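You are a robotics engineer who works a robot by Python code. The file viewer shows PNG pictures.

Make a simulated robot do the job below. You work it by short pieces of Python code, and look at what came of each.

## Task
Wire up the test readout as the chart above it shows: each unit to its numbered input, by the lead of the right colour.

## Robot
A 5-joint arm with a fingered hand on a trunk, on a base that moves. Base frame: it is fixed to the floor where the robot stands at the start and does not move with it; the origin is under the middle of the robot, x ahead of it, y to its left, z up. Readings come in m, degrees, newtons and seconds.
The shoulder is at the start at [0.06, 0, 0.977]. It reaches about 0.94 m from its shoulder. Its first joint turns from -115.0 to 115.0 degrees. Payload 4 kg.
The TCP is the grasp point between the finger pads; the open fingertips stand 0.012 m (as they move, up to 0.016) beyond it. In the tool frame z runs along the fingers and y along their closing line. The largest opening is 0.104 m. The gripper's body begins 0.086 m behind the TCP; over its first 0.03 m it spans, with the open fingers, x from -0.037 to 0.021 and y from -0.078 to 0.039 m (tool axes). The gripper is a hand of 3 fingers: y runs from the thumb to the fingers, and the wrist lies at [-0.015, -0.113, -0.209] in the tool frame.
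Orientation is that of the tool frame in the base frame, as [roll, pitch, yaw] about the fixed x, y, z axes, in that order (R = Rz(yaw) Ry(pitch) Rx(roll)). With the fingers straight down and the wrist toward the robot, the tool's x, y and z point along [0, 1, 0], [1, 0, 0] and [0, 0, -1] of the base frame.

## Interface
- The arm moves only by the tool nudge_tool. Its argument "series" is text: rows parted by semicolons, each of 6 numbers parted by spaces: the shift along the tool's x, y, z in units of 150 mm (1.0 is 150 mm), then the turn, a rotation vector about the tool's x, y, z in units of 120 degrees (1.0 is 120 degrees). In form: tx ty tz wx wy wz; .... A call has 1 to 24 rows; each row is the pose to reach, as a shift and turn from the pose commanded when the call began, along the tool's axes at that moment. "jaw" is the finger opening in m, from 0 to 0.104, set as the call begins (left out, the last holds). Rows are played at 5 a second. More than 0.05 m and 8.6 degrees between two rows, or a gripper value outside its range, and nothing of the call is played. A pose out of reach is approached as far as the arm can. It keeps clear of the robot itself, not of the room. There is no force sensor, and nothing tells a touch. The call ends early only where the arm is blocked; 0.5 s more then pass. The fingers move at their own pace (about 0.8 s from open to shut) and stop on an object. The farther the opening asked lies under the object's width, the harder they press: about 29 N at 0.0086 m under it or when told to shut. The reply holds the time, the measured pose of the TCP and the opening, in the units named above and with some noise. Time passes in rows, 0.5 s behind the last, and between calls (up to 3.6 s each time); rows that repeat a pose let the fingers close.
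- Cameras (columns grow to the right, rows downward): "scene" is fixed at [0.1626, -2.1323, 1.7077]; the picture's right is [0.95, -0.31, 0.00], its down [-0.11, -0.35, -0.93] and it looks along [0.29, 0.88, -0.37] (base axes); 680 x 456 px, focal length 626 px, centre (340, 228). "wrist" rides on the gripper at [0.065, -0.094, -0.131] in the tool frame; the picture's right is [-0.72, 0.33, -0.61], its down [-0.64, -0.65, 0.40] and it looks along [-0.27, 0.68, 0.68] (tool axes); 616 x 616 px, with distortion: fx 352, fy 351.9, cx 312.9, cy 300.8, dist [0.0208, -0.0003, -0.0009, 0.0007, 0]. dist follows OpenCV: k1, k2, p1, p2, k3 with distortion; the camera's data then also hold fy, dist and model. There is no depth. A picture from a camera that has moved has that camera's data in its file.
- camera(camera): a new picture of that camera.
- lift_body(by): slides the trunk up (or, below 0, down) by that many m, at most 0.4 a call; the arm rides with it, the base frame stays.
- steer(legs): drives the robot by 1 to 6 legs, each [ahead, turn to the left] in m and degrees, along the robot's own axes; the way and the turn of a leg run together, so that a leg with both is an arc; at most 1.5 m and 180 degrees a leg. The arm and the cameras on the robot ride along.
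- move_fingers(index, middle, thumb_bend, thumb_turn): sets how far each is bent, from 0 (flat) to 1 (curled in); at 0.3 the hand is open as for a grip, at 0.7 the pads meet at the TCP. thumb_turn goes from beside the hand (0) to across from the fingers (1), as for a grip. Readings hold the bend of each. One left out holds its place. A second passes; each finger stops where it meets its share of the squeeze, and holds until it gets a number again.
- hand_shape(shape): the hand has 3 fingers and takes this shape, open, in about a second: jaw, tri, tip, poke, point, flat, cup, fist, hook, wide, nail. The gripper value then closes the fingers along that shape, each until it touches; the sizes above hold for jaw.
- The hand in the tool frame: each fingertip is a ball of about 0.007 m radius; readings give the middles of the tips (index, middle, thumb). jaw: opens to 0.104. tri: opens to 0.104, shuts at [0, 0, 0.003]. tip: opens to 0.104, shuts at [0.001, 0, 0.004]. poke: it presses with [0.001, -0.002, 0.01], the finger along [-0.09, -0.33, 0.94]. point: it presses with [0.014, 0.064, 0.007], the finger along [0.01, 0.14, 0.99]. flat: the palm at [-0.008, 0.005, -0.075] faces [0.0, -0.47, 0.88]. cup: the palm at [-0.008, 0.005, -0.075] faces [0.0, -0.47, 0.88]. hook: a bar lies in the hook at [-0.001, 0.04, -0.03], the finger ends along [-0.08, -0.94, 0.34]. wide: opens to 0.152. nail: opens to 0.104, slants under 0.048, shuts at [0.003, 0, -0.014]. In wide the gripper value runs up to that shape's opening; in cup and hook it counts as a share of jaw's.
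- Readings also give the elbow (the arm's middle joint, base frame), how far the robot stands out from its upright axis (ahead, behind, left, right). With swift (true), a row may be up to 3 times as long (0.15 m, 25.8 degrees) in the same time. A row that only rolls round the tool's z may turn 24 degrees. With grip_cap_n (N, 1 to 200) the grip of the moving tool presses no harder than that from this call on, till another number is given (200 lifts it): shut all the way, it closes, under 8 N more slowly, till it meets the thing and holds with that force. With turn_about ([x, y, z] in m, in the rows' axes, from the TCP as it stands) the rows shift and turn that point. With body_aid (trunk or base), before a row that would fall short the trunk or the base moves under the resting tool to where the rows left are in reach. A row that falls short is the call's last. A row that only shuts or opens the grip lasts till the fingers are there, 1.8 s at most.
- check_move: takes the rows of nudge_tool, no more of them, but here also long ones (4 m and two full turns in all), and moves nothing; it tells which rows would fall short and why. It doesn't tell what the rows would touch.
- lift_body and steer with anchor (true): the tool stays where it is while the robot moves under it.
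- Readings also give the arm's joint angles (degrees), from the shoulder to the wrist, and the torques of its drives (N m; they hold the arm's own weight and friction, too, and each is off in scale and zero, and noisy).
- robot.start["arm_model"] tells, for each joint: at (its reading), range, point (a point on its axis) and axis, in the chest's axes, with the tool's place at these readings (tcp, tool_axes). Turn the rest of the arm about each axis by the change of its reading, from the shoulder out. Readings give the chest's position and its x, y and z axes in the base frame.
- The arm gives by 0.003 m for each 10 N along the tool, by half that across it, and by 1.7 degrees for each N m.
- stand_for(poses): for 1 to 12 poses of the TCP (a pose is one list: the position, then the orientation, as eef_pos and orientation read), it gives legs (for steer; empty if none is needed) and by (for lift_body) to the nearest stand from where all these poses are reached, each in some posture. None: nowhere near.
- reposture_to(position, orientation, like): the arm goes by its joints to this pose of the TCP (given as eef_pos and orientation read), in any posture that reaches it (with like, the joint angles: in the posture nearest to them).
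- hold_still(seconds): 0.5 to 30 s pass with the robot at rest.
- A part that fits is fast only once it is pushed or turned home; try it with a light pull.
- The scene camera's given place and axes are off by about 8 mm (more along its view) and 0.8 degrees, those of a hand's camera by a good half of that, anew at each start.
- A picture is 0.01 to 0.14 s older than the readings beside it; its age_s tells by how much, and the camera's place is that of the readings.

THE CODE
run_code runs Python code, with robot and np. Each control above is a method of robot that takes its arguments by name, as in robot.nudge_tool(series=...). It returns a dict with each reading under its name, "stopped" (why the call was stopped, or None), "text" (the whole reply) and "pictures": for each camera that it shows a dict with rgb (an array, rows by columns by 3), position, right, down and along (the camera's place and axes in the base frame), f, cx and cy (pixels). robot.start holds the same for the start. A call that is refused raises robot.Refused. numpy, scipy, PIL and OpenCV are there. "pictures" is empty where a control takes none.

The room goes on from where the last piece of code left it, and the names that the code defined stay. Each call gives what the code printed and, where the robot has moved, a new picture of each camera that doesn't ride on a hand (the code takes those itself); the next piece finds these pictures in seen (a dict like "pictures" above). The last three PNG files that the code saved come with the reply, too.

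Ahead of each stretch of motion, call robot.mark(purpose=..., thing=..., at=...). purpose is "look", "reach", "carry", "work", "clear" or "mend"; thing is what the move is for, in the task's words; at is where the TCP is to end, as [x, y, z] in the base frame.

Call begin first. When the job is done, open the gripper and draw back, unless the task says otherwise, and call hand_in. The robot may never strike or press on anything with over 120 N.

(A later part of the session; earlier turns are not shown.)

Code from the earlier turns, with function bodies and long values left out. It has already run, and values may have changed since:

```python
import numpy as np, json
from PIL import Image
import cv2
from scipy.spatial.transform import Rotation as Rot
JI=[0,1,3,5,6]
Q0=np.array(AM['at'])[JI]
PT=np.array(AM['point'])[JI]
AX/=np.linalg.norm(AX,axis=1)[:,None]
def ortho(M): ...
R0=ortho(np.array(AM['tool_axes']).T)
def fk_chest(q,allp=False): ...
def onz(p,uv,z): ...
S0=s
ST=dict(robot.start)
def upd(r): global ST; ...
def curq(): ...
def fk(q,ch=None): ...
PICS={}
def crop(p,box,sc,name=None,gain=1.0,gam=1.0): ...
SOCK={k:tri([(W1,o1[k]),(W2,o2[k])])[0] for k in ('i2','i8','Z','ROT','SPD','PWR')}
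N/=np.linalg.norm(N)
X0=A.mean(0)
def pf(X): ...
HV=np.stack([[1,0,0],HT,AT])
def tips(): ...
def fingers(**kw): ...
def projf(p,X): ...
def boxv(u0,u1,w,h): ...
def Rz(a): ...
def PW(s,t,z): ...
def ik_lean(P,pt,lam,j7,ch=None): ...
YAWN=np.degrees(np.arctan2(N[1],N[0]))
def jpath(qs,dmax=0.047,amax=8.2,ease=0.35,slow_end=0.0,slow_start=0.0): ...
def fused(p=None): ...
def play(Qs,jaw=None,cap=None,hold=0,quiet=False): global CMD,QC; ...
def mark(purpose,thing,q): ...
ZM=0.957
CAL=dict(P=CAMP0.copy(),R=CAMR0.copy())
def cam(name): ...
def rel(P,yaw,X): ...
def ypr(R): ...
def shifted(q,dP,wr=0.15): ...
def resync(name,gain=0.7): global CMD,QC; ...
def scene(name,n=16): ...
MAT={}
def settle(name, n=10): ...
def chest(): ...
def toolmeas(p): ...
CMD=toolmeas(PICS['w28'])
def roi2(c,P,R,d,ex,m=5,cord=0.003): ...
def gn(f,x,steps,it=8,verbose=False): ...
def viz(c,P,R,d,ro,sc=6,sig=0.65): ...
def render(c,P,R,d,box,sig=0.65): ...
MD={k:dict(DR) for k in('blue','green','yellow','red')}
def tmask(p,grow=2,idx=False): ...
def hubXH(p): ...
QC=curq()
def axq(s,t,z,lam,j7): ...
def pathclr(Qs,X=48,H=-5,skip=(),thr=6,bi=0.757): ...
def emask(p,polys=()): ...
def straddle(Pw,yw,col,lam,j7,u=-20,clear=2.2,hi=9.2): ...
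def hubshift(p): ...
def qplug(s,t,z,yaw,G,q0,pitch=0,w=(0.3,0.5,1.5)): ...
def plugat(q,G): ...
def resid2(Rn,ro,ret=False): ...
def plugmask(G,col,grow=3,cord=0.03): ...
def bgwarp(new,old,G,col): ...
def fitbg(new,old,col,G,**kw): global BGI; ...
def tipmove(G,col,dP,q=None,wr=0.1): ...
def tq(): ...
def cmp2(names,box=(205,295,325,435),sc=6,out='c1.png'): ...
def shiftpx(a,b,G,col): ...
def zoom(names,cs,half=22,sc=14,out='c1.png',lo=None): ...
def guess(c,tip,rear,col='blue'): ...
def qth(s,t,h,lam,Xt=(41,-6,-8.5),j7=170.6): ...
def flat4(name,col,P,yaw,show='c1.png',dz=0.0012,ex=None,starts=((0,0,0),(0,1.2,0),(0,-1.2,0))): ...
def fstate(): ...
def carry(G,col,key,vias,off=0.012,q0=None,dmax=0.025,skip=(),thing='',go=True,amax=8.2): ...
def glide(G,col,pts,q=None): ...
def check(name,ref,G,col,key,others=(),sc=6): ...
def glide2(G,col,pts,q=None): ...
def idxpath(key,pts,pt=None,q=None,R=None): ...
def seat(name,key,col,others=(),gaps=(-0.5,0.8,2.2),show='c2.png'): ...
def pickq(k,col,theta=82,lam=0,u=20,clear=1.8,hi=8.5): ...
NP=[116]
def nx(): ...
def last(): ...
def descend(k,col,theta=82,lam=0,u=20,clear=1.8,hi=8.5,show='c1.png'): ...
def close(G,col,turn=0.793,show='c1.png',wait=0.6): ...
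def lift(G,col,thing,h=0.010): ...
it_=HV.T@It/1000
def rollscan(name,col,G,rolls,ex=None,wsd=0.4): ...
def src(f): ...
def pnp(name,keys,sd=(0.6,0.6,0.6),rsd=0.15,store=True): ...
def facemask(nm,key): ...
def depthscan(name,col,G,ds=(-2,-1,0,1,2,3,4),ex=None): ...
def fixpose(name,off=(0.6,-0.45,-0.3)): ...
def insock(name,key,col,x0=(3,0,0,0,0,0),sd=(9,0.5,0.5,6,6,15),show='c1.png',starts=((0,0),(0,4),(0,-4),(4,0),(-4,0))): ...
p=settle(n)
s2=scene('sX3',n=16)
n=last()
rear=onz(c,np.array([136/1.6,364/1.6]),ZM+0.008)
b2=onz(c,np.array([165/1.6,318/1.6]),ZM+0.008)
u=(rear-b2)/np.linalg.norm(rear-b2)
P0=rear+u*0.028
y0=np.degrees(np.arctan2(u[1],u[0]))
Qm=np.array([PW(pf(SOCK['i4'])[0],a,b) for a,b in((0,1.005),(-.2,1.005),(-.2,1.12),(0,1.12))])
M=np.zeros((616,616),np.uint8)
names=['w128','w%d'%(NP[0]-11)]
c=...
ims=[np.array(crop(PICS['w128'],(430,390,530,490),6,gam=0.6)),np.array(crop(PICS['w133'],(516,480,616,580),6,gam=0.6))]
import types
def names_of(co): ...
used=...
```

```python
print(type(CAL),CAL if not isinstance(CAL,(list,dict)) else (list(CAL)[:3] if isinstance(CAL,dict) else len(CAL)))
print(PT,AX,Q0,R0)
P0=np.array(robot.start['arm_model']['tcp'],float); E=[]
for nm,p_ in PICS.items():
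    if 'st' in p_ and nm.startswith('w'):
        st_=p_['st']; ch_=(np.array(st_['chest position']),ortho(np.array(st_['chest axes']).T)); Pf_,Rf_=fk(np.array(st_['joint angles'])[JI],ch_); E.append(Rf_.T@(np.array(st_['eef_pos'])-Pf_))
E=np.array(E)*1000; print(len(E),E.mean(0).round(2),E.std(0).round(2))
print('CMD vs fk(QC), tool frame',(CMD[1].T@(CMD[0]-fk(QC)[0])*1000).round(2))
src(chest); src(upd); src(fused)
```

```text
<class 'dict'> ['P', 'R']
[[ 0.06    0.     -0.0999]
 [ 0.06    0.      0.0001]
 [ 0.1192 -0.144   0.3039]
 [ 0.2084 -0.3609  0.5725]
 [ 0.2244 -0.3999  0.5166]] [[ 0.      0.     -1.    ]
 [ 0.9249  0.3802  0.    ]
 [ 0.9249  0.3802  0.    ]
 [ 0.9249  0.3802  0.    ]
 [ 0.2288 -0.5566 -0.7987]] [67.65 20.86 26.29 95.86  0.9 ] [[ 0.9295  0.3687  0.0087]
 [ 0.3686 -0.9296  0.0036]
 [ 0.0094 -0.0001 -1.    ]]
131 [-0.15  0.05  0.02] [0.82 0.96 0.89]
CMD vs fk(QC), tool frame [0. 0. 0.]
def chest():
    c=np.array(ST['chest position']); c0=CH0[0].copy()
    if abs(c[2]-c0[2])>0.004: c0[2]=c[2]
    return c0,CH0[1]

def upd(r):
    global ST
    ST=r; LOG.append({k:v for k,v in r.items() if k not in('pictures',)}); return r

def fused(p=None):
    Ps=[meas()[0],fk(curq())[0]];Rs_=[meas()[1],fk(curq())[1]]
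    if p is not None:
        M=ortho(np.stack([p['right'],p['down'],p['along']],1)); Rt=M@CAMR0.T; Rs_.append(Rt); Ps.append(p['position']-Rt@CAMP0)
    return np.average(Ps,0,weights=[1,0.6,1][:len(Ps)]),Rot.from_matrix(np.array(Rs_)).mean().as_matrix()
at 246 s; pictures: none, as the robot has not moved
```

```python
import copy
GUARD={k_:copy.deepcopy(globals()[k_]) for k_ in ['AT','AX','AXP','CAMP','CAMP0','CAMR','CAMR0','HV','N','T','P0','PT','Q0','R0','RI','RNG','X0','S0','YAWN','ZM','SS','CM','JI','TP0','TW'] }
def guard():
    for k_,v_ in GUARD.items(): assert np.array_equal(np.asarray(globals()[k_]),np.asarray(v_)),k_
_play0=play
def play(*a,**k): guard(); return _play0(*a,**k)
def freefit(name,col,P,yaw,rolls=(0,-30,-60,90,60,30),ex=None,show='c1.png'):
    "plug on the mat with a free roll"
    c=cam(name); d=MD[col]; ex=tmask(PICS[name],2) if ex is None else ex; out=[]
    def po(x):
        r=np.radians(x[3]); h=((d['H']-2*d['rr'])*abs(np.cos(r))+(d['W']-2*d['rr'])*abs(np.sin(r)))/2+d['rr']+0.0012
        return np.array([x[0]/1000,x[1]/1000,ZM+h]),Rz(x[2])@Rot.from_euler('x',x[3],degrees=True).as_matrix()
    x0=np.array([P[0]*1000,P[1]*1000,yaw,0.]); ro=roi2(c,*po(x0),d,ex,m=10); x0[:3],_,_=gn(lambda x:resid2(render(c,*po(np.r_[x,0]),d,ro['box'],1.8),ro),x0[:3],[.3,.3,.8],it=10)
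    ro=roi2(c,*po(x0),d,ex,m=8)
    for r_ in rolls:
        x=x0.copy(); x[3]=r_+0.01
        for sig in (1.3,0.7): x,cost,sd=gn(lambda x:resid2(render(c,*po(x),d,ro['box'],sig),ro),x,[.2,.2,.6,1.5],it=8)
        out.append((cost,x))
    out.sort(key=lambda a:a[0])
    for cost,x in out[:4]: print(pf(po(x)[0]).round(4),'yaw %.1f roll %.1f rms %.2f'%(x[2]-YAWN,x[3],np.sqrt(cost/ro['I'].size)))
    x=out[0][1]
    if show: Image.fromarray(viz(c,*po(x),d,ro,sc=5)).save(show)
    return po(x)[0],x[2],x[3]
n=last(); MF=M.copy(); gR=freefit(n,'green',PW(0.011,-0.148,ZM),YAWN+3,ex=MF)
c=cam('w128'); a_=onz(c,np.array([430+470/6,390+270/6]),ZM+0.008); b_=onz(c,np.array([430+190/6,390+310/6]),ZM+0.008); print(pf(a_),pf(b_))
gL=freefit('w128','green',a_,np.degrees(np.arctan2(*(a_-b_)[[1,0]])),show='c2.png')
# cord height: project the wrist-picture cord at several heights into the scene picture
c=cam(n); cp=np.array([(160,325),(200,275),(260,218),(320,172),(385,150),(440,175),(485,235),(520,320),(540,400)])/1.6
im=np.array(crop(s2,(280,160,360,210),16,gam=0.6))
for h_,col_ in((0.003,(255,255,0)),(0.015,(255,0,255)),(0.03,(0,255,255))):
    X=np.array([onz(c,p_,ZM+h_) for p_ in cp]); uv=(projf(s2,X)-[280,160]+.5)*16
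    if h_==0.003: print(np.array([pf(x_) for x_ in X]).round(3))
    for u_ in uv: cv2.circle(im,(int(u_[0]),int(u_[1])),3,col_,-1)
Image.fromarray(im).save('c3.png')
```

```text
[ 0.0114 -0.1482  0.9704] yaw 2.1 roll 59.9 rms 11.36
[ 0.0113 -0.1503  0.9703] yaw 1.2 roll -46.6 rms 11.83
[ 0.0113 -0.15    0.9703] yaw 1.4 roll -45.1 rms 11.85
[ 0.0113 -0.1478  0.9697] yaw 2.7 roll 80.9 rms 12.29
[-0.0895  0.1876  0.9679] [-0.062   0.1522  0.9679]
[-0.0861  0.1775  0.9692] yaw 131.2 roll 89.9 rms 15.05
[-0.0861  0.1775  0.9692] yaw 131.3 roll 91.2 rms 15.06
[-0.0856  0.18    0.9675] yaw 129.7 roll -3.4 rms 15.11
[-0.0852  0.1804  0.9673] yaw 128.9 roll -1.9 rms 15.12
[[-0.033 -0.151  0.963]
 [-0.057 -0.151  0.963]
 [-0.088 -0.146  0.963]
 [-0.118 -0.138  0.963]
 [-0.142 -0.124  0.963]
 [-0.149 -0.101  0.963]
 [-0.141 -0.073  0.963]
 [-0.12  -0.04   0.963]
 [-0.095 -0.013  0.963]]
at 246 s; pictures: c1.png, c2.png, c3.png
```

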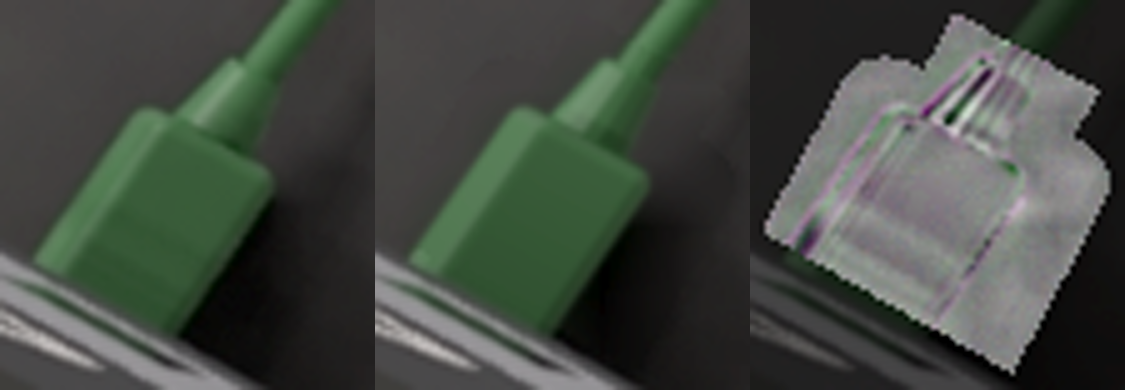

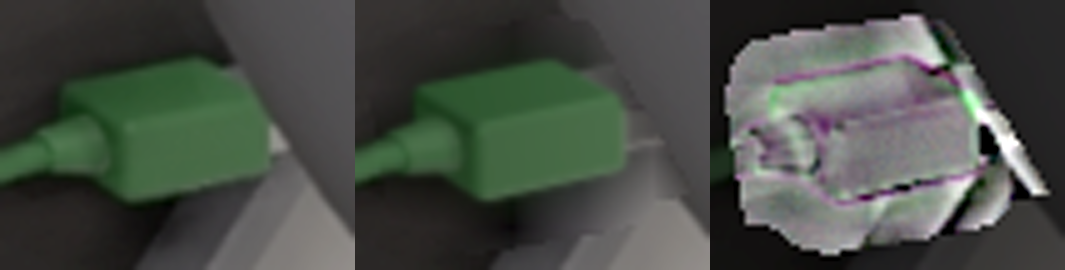

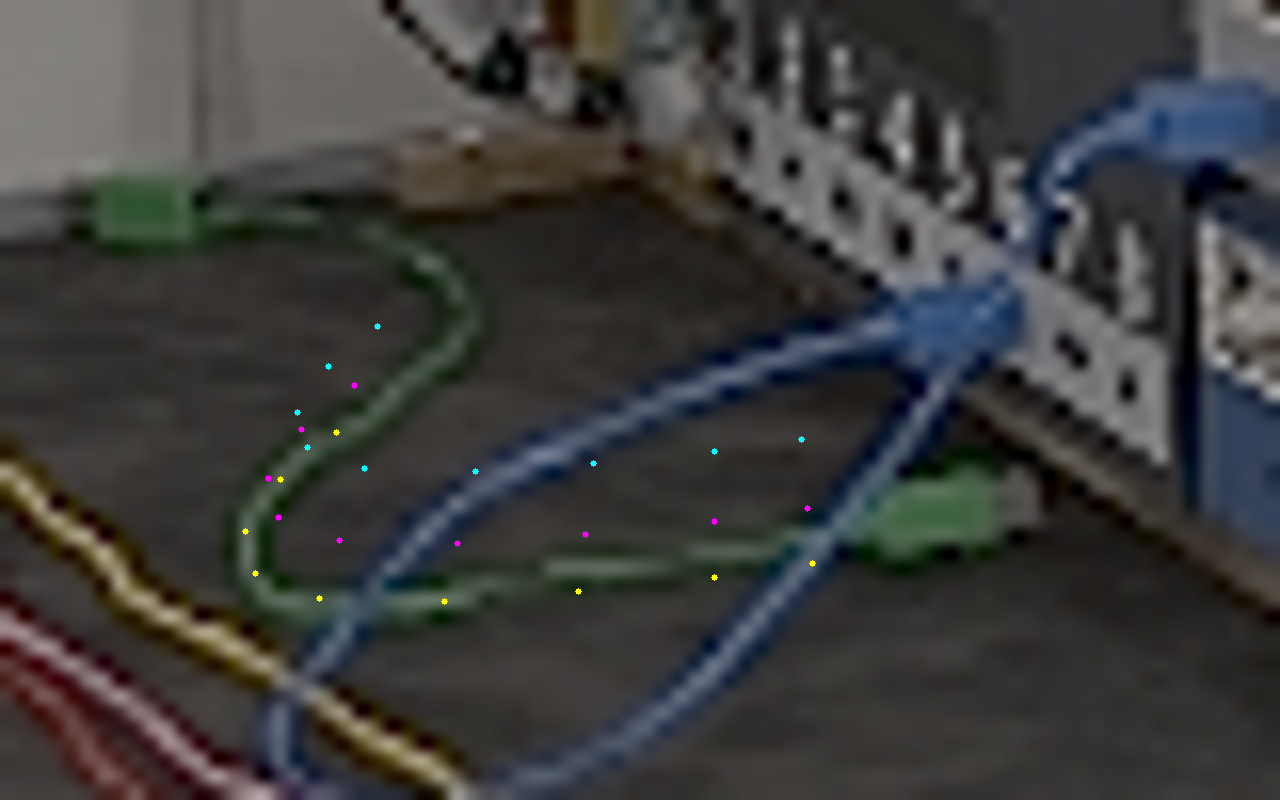

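```python
resync(last()); print(QC.round(1), 180-QC[1:4].sum())
qa=shifted(QC,-0.025*N); qb=ik_lean(PW(-0.085,0.0,1.03),it_,-3,-160)[0]; Qs=jpath([QC,qa,qb],dmax=0.03,slow_start=0.01); print(len(Qs),qb.round(1),pathclr(Qs,30,0,thr=6))
mark('clear','green lead',qb); play(Qs); fingers(index=0.757,thumb_bend=0.73,thumb_turn=0.65)
n=nx(); p=settle(n); print(hubXH(p)); crop(p,(0,0,616,616),1.6,'c1.png',gam=0.65)
```

```text
[ -17.1   59.    56.9   67.2 -155. ] -3.1271124442722
5 [ -20.8   48.2   79.4   55.4 -160. ] []
Traceback (most recent call last):
  File "code228", line 3, in <module>
    mark('clear','green lead',qb); play(Qs); fingers(index=0.757,thumb_bend=0.73,thumb_turn=0.65)
                                   ~~~~^^^^
  File "code227", line 6, in play
    def play(*a,**k): guard(); return _play0(*a,**k)
                      ~~~~~^^
  File "code227", line 4, in guard
    for k_,v_ in GUARD.items(): assert np.array_equal(np.asarray(globals()[k_]),np.asarray(v_)),k_
                                       ~~~~~~~~~~~~~~^^^^^^^^^^^^^^^^^^^^^^^^^^^^^^^^^^^^^^^^^^
ValueError: The truth value of an array with more than one element is ambiguous. Use a.any() or a.all()
at 246 s; pictures: none, as the robot has not moved
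```

```python
print(type(np),np.array_equal, {k_:type(v_).__name__ for k_,v_ in GUARD.items()})
import pickle
GUARD={k_:pickle.dumps(globals()[k_]) for k_ in GUARD}
def guard():
    for k_,v_ in GUARD.items():
        if pickle.dumps(globals()[k_])!=v_: raise RuntimeError('constant changed: '+k_)
guard(); print(X0,S0,pf(SOCK['i4']))
```

```text
<class 'module'> <function array_equal at 0x7f7dfd943ce0> {'AT': 'ndarray', 'AX': 'ndarray', 'AXP': 'ndarray', 'CAMP': 'ndarray', 'CAMP0': 'ndarray', 'CAMR': 'ndarray', 'CAMR0': 'ndarray', 'HV': 'ndarray', 'N': 'ndarray', 'T': 'ndarray', 'P0': 'ndarray', 'PT': 'ndarray', 'Q0': 'ndarray', 'R0': 'ndarray', 'RI': 'float', 'RNG': 'ndarray', 'X0': 'ndarray', 'S0': 'dict', 'YAWN': 'float64', 'ZM': 'float64', 'SS': 'int', 'CM': 'ndarray', 'JI': 'list', 'TP0': 'ndarray', 'TW': 'ndarray'}
[ 0.8124 -0.0555  1.0499] {'position': array([ 0.1626, -2.1323,  1.7077]), 'right': array([ 0.9494, -0.314 ,  0.    ]), 'down': array([-0.1149, -0.3476, -0.9306]), 'along': array([ 0.2922,  0.8835, -0.3661]), 'f': 626.4, 'cx': 340.0, 'cy': 228.0, 'age_s': 0.057, 'rgb': array([[[122, 119, 113],
        [121, 117, 111],
        [122, 119, 112],
        ...,
        [176, 169, 160],
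        [176, 170, 161],
        [176, 171, 162]],

       [[123, 118, 113],
        [123, 119, 113],
        [122, 118, 112],
        ...,
        [175, 168, 160],
        [175, 168, 160],
        [175, 170, 161]],

       [[123, 118, 114],
        [122, 118, 113],
        [120, 116, 111],
        ...,
        [176, 169, 160],
        [175, 169, 161],
        [175, 168, 160]],

       ...,

       [[129, 128, 121],
        [130, 128, 122],
        [128, 127, 120],
        ...,
        [ 47,  45,  42],
        [ 49,  47,  43],
        [ 52,  50,  46]],

       [[130, 129, 122],
        [130, 129, 121],
        [131, 129, 121],
        ...,
        [ 48,  45,  42],
        [ 49,  46,  43],
        [ 52,  50,  47]],

       [[130, 129, 122],
        [130, 129, 121],
        [131, 130, 122],
        ...,
        [ 48,  46,  43],
        [ 50,  47,  44],
        [ 55,  53,  49]]], shape=(456, 680, 3), dtype=uint8)} [ 0.     -0.1279  1.0299]
at 246 s; pictures: none, as the robot has not moved
```

```python
GUARD.pop('S0')
qa=shifted(QC,-0.025*N); qb=ik_lean(PW(-0.085,0.0,1.03),it_,3,-160)[0]; Qs=jpath([QC,qa,qb],dmax=0.03,slow_start=0.01); print(len(Qs),qb.round(1),pathclr(Qs,30,0,thr=6))
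mark('clear','green lead',qb); play(Qs); fingers(index=0.757,thumb_bend=0.73,thumb_turn=0.65)
n=nx(); p=settle(n); print(hubXH(p)); crop(p,(0,0,616,616),1.6,'c1.png',gam=0.65)
```

```text
5 [ -20.8   44.8   86.3   45.8 -160. ] []
t 247.1 rows 5 stopped None | err mm [-0.4  0.1  0.3] deg [ 0.1  -0.17  0.  ] | q [ -20.9   44.6   86.7   45.5 -159.9] gap 0.0088
bend [0.75, 1.0, 0.75, 0.74] stopped None gap 0.0191 
 tips tool [[4.8, -3.3, -2.8], [-10.1, -7.4, -57.3], [40.3, -5.0, -3.8]] 
 XHD [[4.8, -1.0, -4.2], [-10.1, 28.6, -50.2], [40.3, -1.7, -6.0]]
settled after 4
[39. -1.]
at 248 s; pictures: scene, c1.png
```

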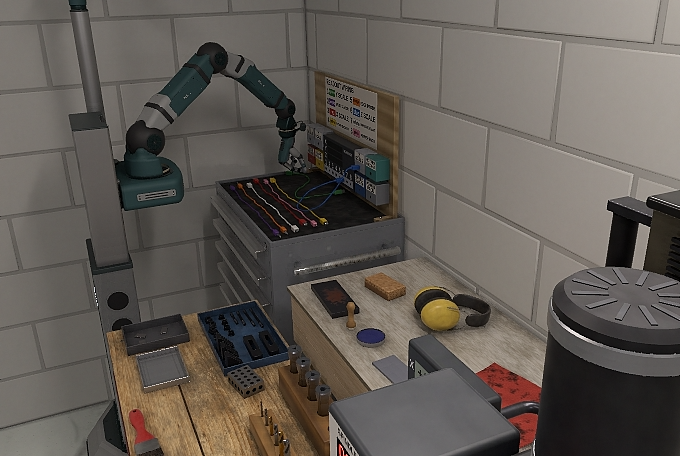

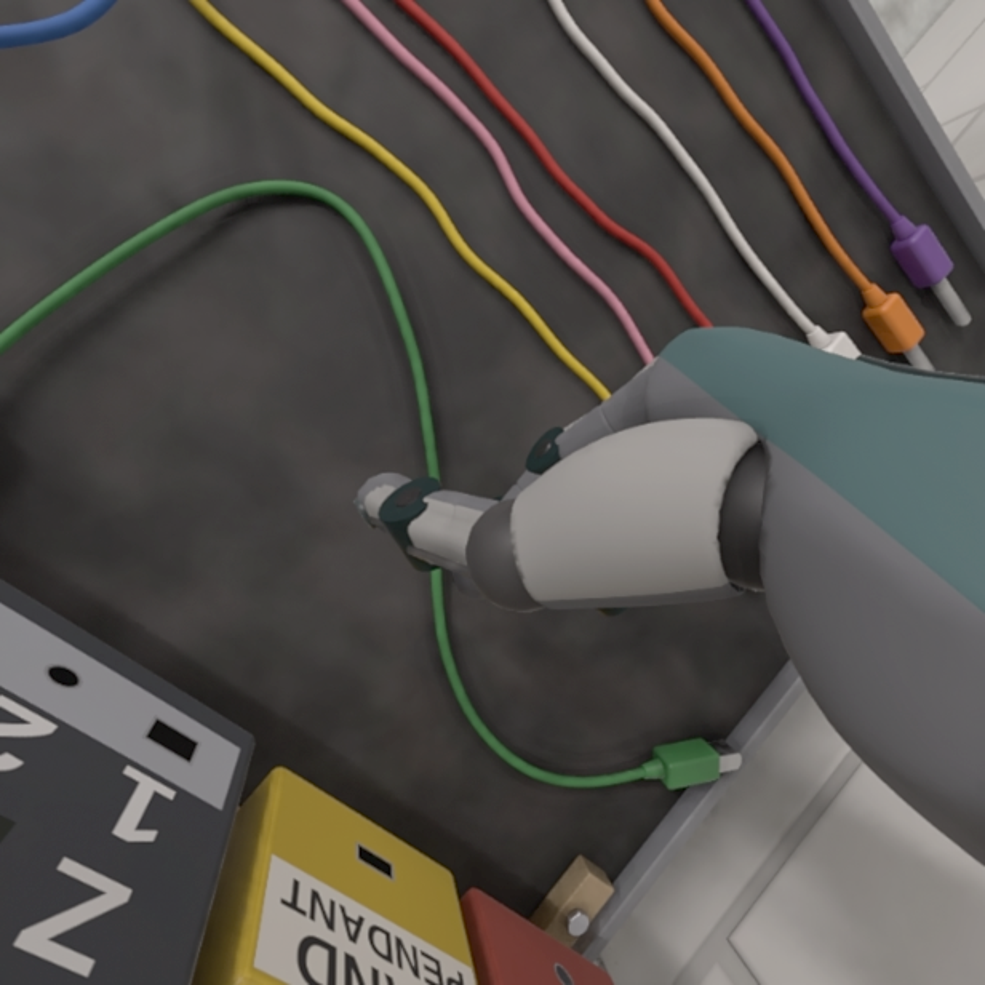

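```python
n=last(); pnp(n,['i1','i2','HND']); c=cam(n); crop(PICS[n],(385,435,485,515),12,'c2.png',gam=0.6)
def fit6(name,col,P,R,ex=None,starts=((0,0,0),),show='c1.png',zsd=5):
    c=cam(name); d=MD[col]; ex=tmask(PICS[name],2) if ex is None else ex; out=[]
    po=lambda x:(P+x[:3]/1000,R@Rot.from_euler('ZYX',[x[5],x[4],x[3]],degrees=True).as_matrix()); ro=roi2(c,P,R,d,ex,m=6)
    for s_ in starts:
        x=np.r_[0,0,0,s_].astype(float)
        for sig in (1.2,0.65): x,cost,sd=gn(lambda x:np.r_[resid2(render(c,*po(x),d,ro['box'],sig),ro),x[2]/zsd*40],x,[.2,.2,.5,1,1,.6],it=8)
        out.append((cost,x))
    out.sort(key=lambda a:a[0])
    for cost,x in out[:4]: print(pf(po(x)[0]).round(4),'h %.1f'%((po(x)[0][2]-ZM)*1000),ypr(Rz(YAWN).T@po(x)[1]),'rms %.2f'%np.sqrt(cost/ro['I'].size))
    if show: Image.fromarray(viz(c,*po(out[0][1]),d,ro,sc=6)).save(show)
    return po(out[0][1])
gL=freefit(n,'green',gL[0],gL[1],show=None)
PLg,RLg=fit6(n,'green',gL[0],Rz(gL[1]),starts=((90,0,0),(90,-15,0),(0,0,0),(0,-15,0),(70,-10,0),(110,-10,0)))
```

```text
pnp [-0.07 -0.7  -0.07 -0.    0.01 -0.03] res px [-0.13  0.1   0.06 -0.07  0.06 -0.05]
[-0.0859  0.177   0.9693] yaw 133.9 roll 87.4 rms 13.19
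[-0.0858  0.1771  0.9694] yaw 133.9 roll 87.0 rms 13.19
[-0.086   0.1795  0.9681] yaw 133.0 roll 9.6 rms 13.61
[-0.086   0.1797  0.968 ] yaw 132.8 roll 8.9 rms 13.61
[-0.086   0.1761  0.9703] h 10.4 [134.3  -0.7  87.3] rms 13.23
[-0.086   0.1771  0.9694] h 9.5 [134.8  -1.3  87.6] rms 13.23
[-0.0859  0.1773  0.9692] h 9.3 [134.5  -0.8  88. ] rms 13.24
[-0.0859  0.1808  0.9661] h 6.2 [135.7  -2.2  88.3] rms 13.27
at 248 s; pictures: c2.png, c1.png
```

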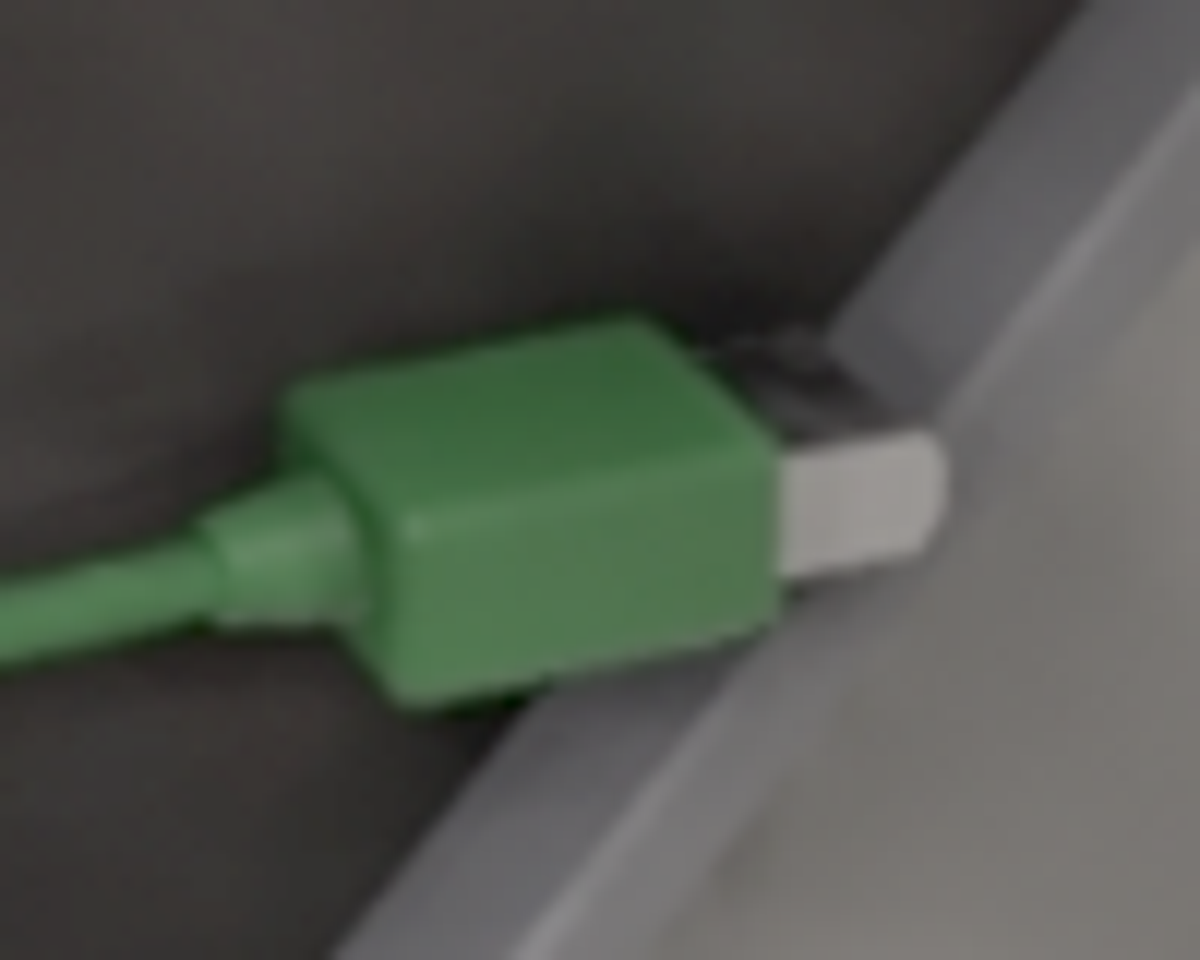

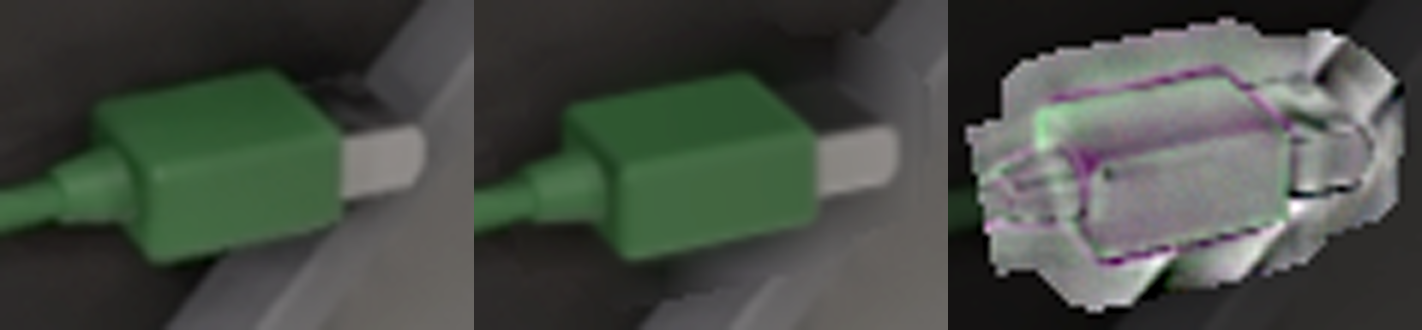

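```python
It=np.array([5.0,-1.1,-4.8]); it_=HV.T@It/1000; resync(last(),0.3)
def qi(P,h,lam,j7): return ik_lean(np.array([P[0],P[1],ZM+h]),it_,lam,j7)[0]
Pc=gL[0]-Rz(gL[1])@[0.015,0,0]; dl=Rz(gL[1])@[0,1,0]
q1=qi(Pc-0.002*dl,0.045,-5,-160); q2=qi(Pc,0.0226,-5,-160); q3=qi(Pc+0.011*dl,0.0232,-5,-160); q4=qi(Pc+0.023*dl,0.0226,-5,-160)
Qa=jpath([QC,q1,q2],dmax=0.04,slow_end=0.005); Qb=jpath([q2,q3,q4],dmax=0.005); print(len(Qa),len(Qb),q2.round(1),pathclr(Qa+Qb,40,-2,thr=12))
```

```text
8 6 [ -33.8   69.8   45.6   69.5 -160. ] [(6.4, 'idx1', 'greenL.nose', 13), (6.6, 'idx1', 'greenL', 13), (7.1, 'idx2', 'greenL', 13), (8.4, 'mid3', 'rimL', 7), (9.2, 'idx2', 'greenL.nose', 13), (9.2, 'mid2', 'rimL', 7)]
at 248 s; pictures: none, as the robot has not moved
```

```python
MAT.pop('greenL',None)
mark('mend','green lead plug lying on its side',q4); play(Qa+Qb); print(tq(),fstate())
n=nx(); p=settle(n); crop(p,(0,0,616,616),1.6,'c1.png',gam=0.65); s2=scene('sX4'); crop(s2,(265,150,365,215),12,'c2.png',gam=0.65)
```

```text
t 251.1 rows 14 stopped None | err mm [-0.4  0.3  0.8] deg [ 0.01  0.01 -0.14] | q [ -33.5   64.    57.    63.9 -159.8] gap 0.0214
[  0.91 -24.75  -7.57  -0.12  -0.16] ([0.75, 1.0, 0.79, 0.75], [[6.3, -0.8, -6.0], [41.6, -0.4, -6.2]])
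at 251 s; pictures: scene, c1.png, c2.png
```

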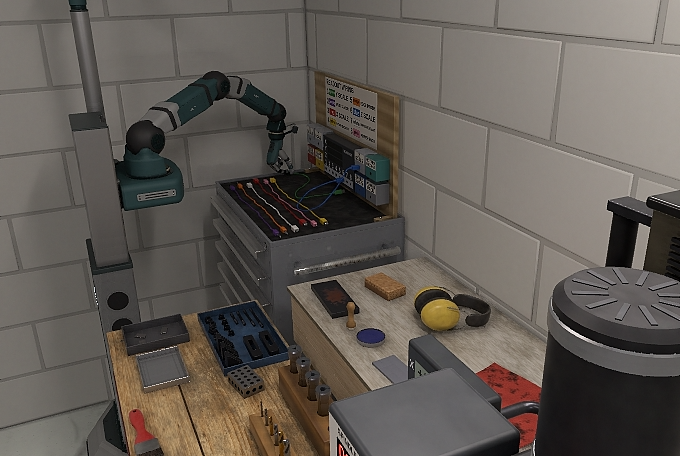

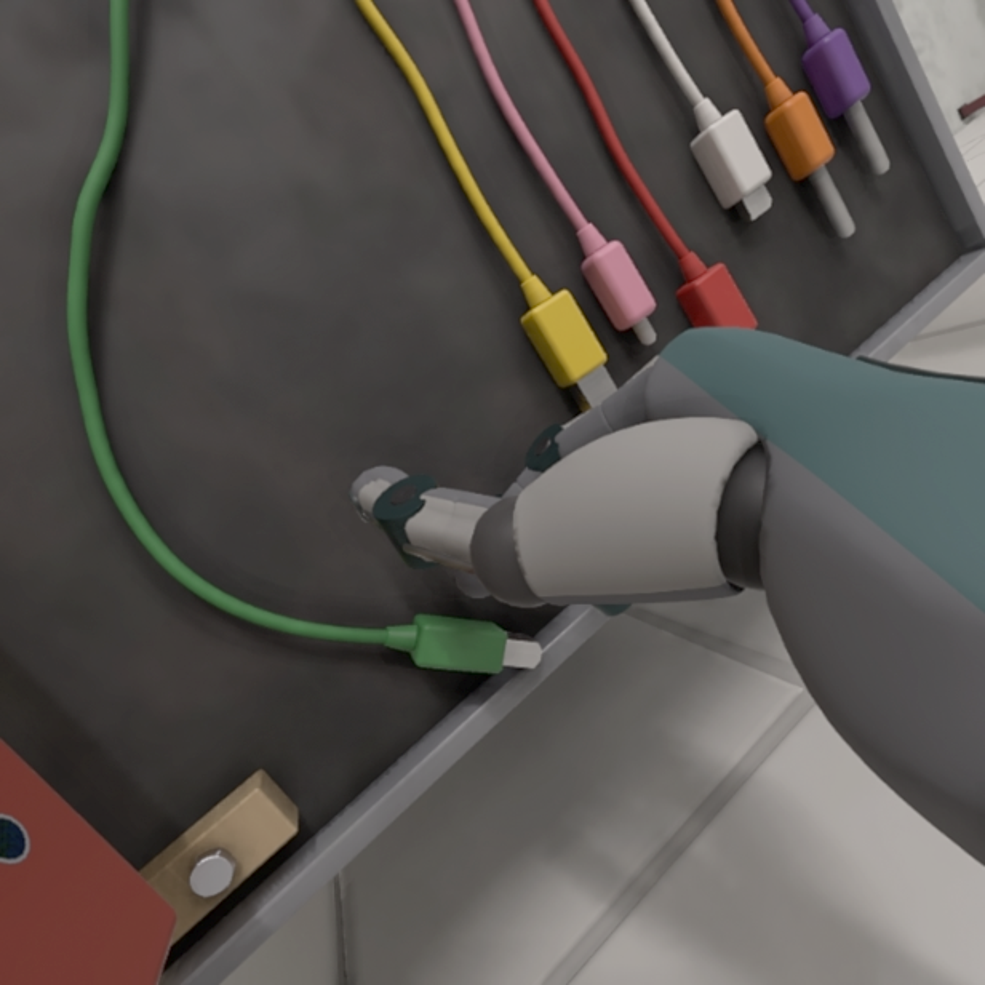

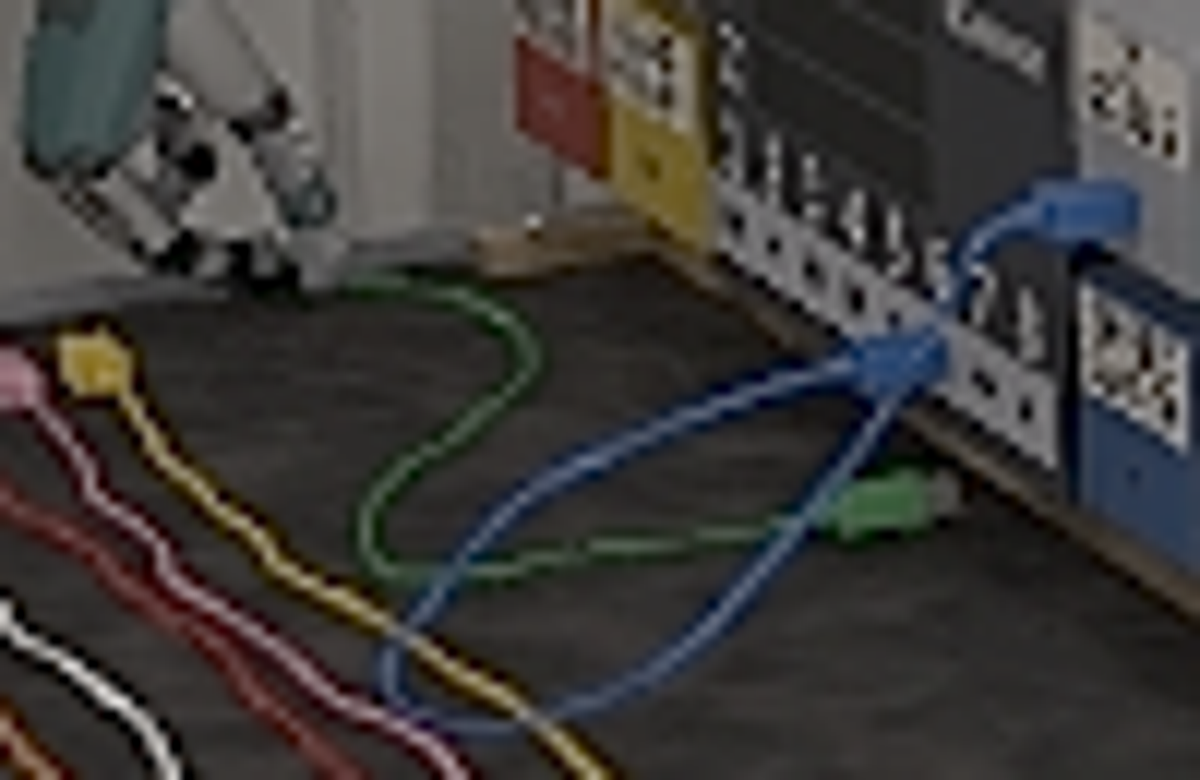

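```python
n=last(); g2=freefit(n,'green',gL[0],gL[1],rolls=(90,60,0)); print(rel(gL[0],gL[1],g2[0]),g2[1]-gL[1])
Pt,Rt=toolmeas(PICS[n]); print([ (pf(Pt+Rt@t_).round(4),((Pt+Rt@t_)[2]-ZM).round(4)) for t_ in tips()])
PLg,RLg=fit6(n,'green',g2[0],Rz(g2[1]),starts=((90,0,0),),show='c2.png',zsd=20)
```

```text
[-0.0859  0.1782  0.9693] yaw 132.6 roll 91.6 rms 9.99
[-0.0851  0.1783  0.9703] yaw 131.5 roll 65.7 rms 10.43
[-0.087   0.1786  0.9688] yaw 132.5 roll 17.3 rms 10.79
[ 0.9 -0.8  9.4] -1.3042831283404723
[(array([-0.0922,  0.1496,  0.9843]), np.float64(0.0245)), (array([-0.1212,  0.161 ,  1.0304]), np.float64(0.0705)), (array([-0.0844,  0.1152,  0.9856]), np.float64(0.0257))]
[-0.0856  0.1766  0.9727] h 12.9 [132.1   2.4  90.8] rms 10.03
at 251 s; pictures: c1.png
```

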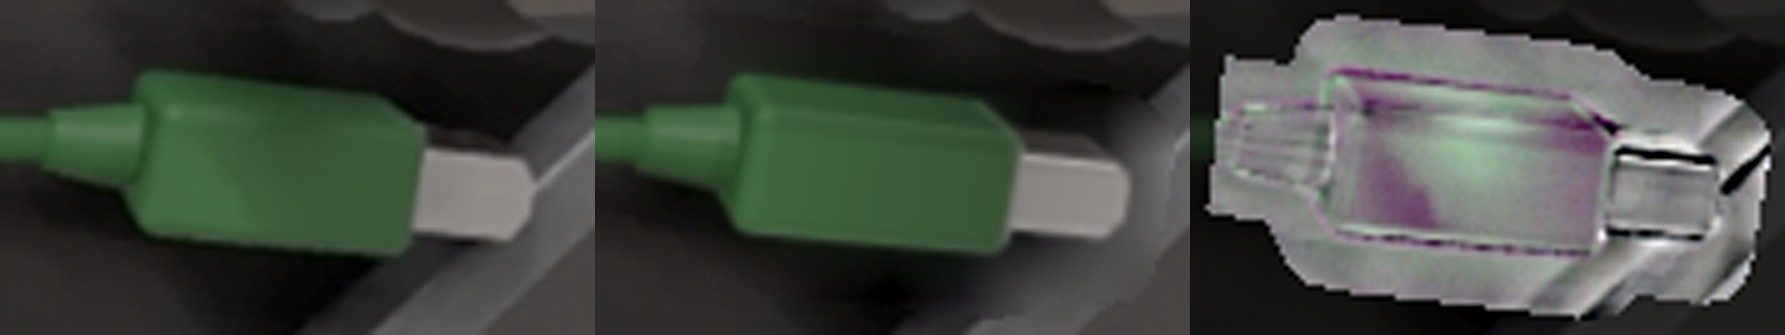

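```python
gL=g2; Pc=gL[0]-Rz(gL[1])@[0.015,0,0]; dl=Rz(gL[1])@[0,1,0]
q1=qi(Pc+0.012*dl,0.029,-5,-160); q1b=qi(Pc-0.001*dl,0.028,-5,-160); q2=qi(Pc-0.001*dl,0.0198,-5,-160); q3=qi(Pc+0.011*dl,0.0203,-5,-160); q4=qi(Pc+0.023*dl,0.0195,-5,-160)
Qa=jpath([QC,q1,q1b,q2],dmax=0.012,slow_end=0.004); Qb=jpath([q2,q3,q4],dmax=0.005); print(len(Qa),len(Qb),pathclr(Qa+Qb,40,-2,thr=8))
mark('mend','green lead plug lying on its side',q4); play(Qa+Qb); print(tq(),fstate())
n=nx(); p=settle(n); crop(p,(0,0,616,616),1.6,'c2.png',gam=0.65); s2=scene('sX4'); crop(s2,(265,150,365,215),12,'c3.png',gam=0.65)
g2=freefit(n,'green',gL[0]+0.007*dl,gL[1],rolls=(90,60,30,0,-30))
```

```text
5 6 [(5.2, 'mid3', 'rimL', 4), (6.0, 'mid2', 'rimL', 4)]
t 253.8 rows 11 stopped None | err mm [-1.3  0.1 -1.1] deg [ 0.03 -0.04  0.23] | q [ -33.6   64.5   56.8   63.7 -160.2] gap 0.0215
[  1.42 -24.9   -7.18  -0.1   -0.23] ([0.74, 1.0, 0.79, 0.74], [[5.1, 0.4, -3.9], [41.6, -0.4, -6.2]])
settled after 3
[-0.0902  0.1733  0.9692] yaw 138.5 roll 90.1 rms 12.16
[-0.0919  0.1723  0.9695] yaw 141.5 roll 27.7 rms 12.51
[-0.0917  0.1722  0.9691] yaw 141.2 roll 21.3 rms 12.53
[-0.0908  0.1731  0.9704] yaw 142.8 roll 64.0 rms 12.96
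at 254 s; pictures: scene, c2.png, c3.png, c1.png
```

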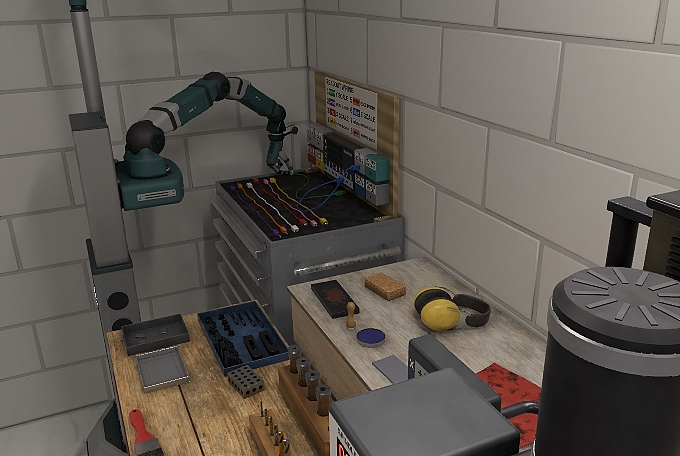

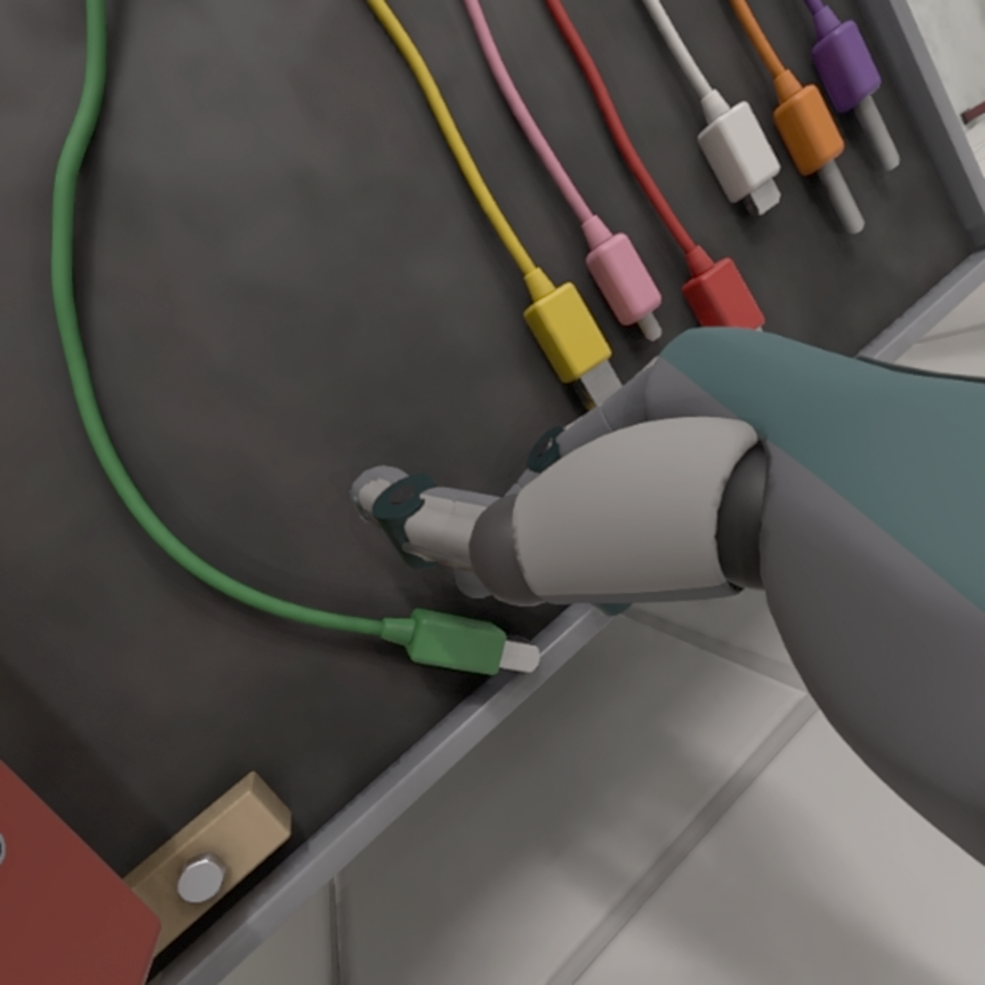

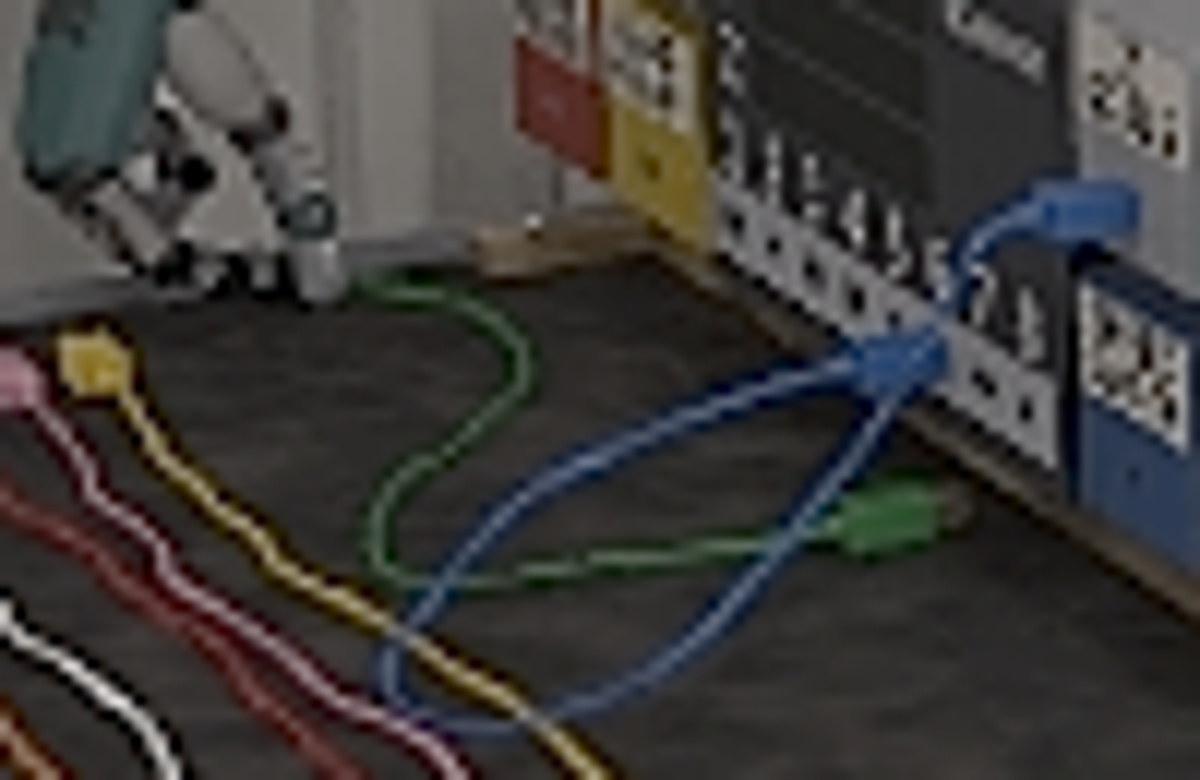

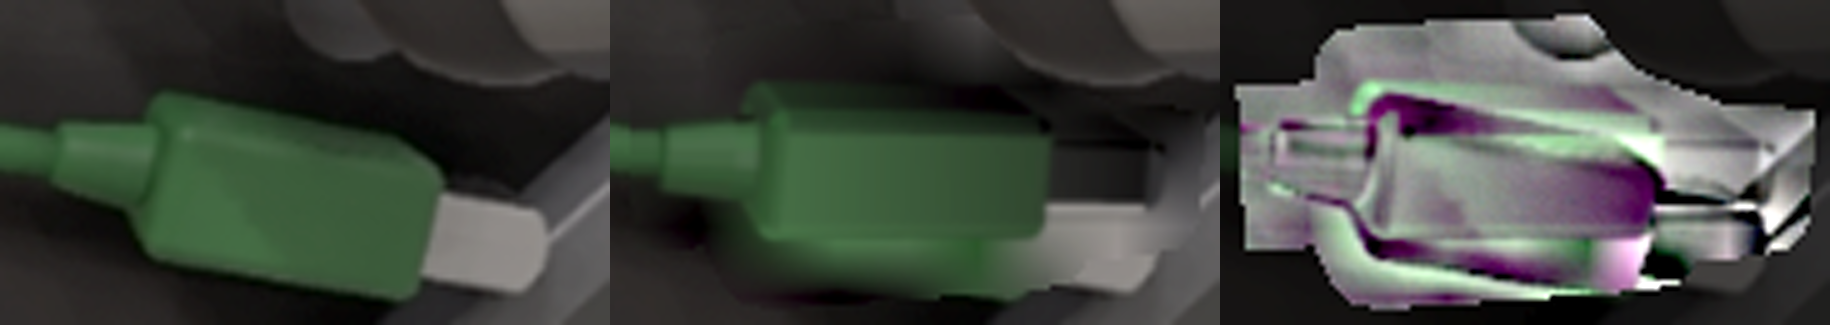

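```python
qa=shifted(QC,[0,0,0.025]); qb=qi(PW(-0.105,-0.045,0),0.075,-3,-155); Qs=jpath([QC,qa,qb],dmax=0.04,slow_start=0.012); print(len(Qs),qb.round(1),pathclr(Qs,40,-2,thr=10))
mark('mend','green lead, tipped on its side',qb); play(Qs)
n=nx(); p=settle(n); crop(p,(0,0,616,616),1.6,'c2.png',gam=0.65); c=cam(n); print(projf(c,PW(0,-0.15,ZM+0.008)))
```

```text
8 [ -17.5   43.5   87.7   51.8 -155. ] []
t 256.1 rows 8 stopped None | err mm [-1.4  0.8 -0. ] deg [ 0.09 -0.29  0.09] | q [ -17.7   43.2   88.3   51.2 -155. ] gap 0.0216
settled after 7
[[ -7.7035 411.3233]]
at 256 s; pictures: scene, c2.png
```

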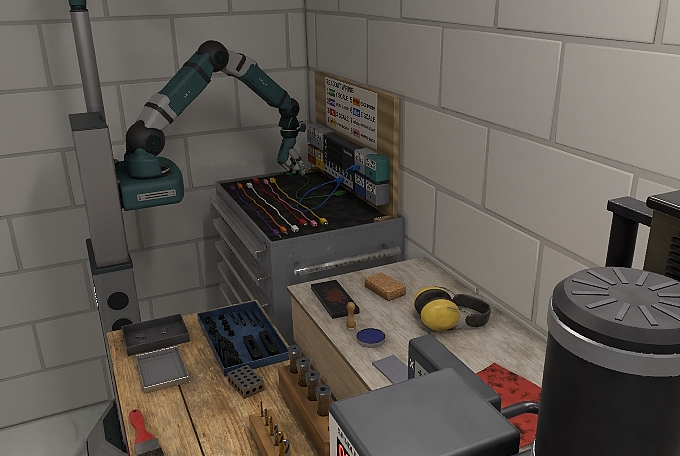

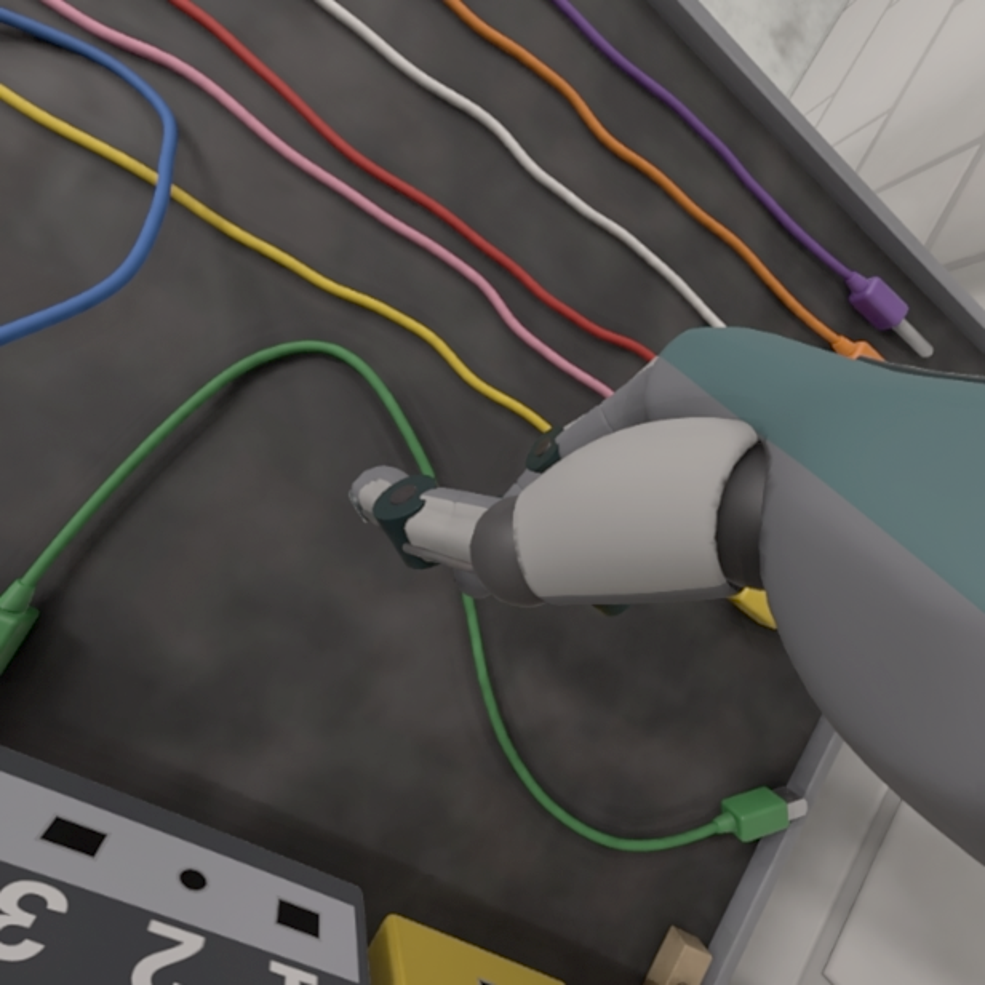

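```python
n=last(); pnp(n,['i1','i2','i3']); c=cam(n); a=np.array(crop(PICS[n],(0,350,60,440),10,gam=0.6))
for roll,col_ in ((0,(255,255,0)),(90,(255,0,255))):
    h=0.0012+(0.00605 if roll==0 else 0.00808); e=onz(c,np.array([16.5,366.5]),ZM+h); f_=onz(c,np.array([32,346.]),ZM+h-0.0005); u=(e-f_); u[2]=0; u/=np.linalg.norm(u); yw=np.degrees(np.arctan2(u[1],u[0])); Pp=e+u*0.037; print(roll,pf(Pp),yw-YAWN)
    V=boxv(-0.0282,0,0.01615,0.0121)@(Rz(yw)@Rot.from_euler('x',roll,degrees=True).as_matrix()).T+Pp
    for u_ in (projf(c,V)-[0,350]+.5)*10: cv2.circle(a,(int(u_[0]),int(u_[1])),4,col_,-1)
s2=scene('sX5',n=30); b=np.array(crop(s2,(325,183,355,203),30,gam=0.65)); b0=np.array(crop(PICS['sX3'],(325,183,355,203),30,gam=0.65))
Image.fromarray(a).save('c1.png'); Image.fromarray(np.hstack([b0,b])).save('c2.png')
```

```text
pnp [ 0.46 -0.44  0.08 -0.03 -0.01 -0.02] res px [-0.08  0.05  0.1  -0.13 -0.05  0.09]
0 [ 0.0129 -0.154   0.9671] 0.4923548692587456
90 [ 0.0121 -0.1535  0.9692] 0.49750793043089026
at 256 s; pictures: c1.png, c2.png
```

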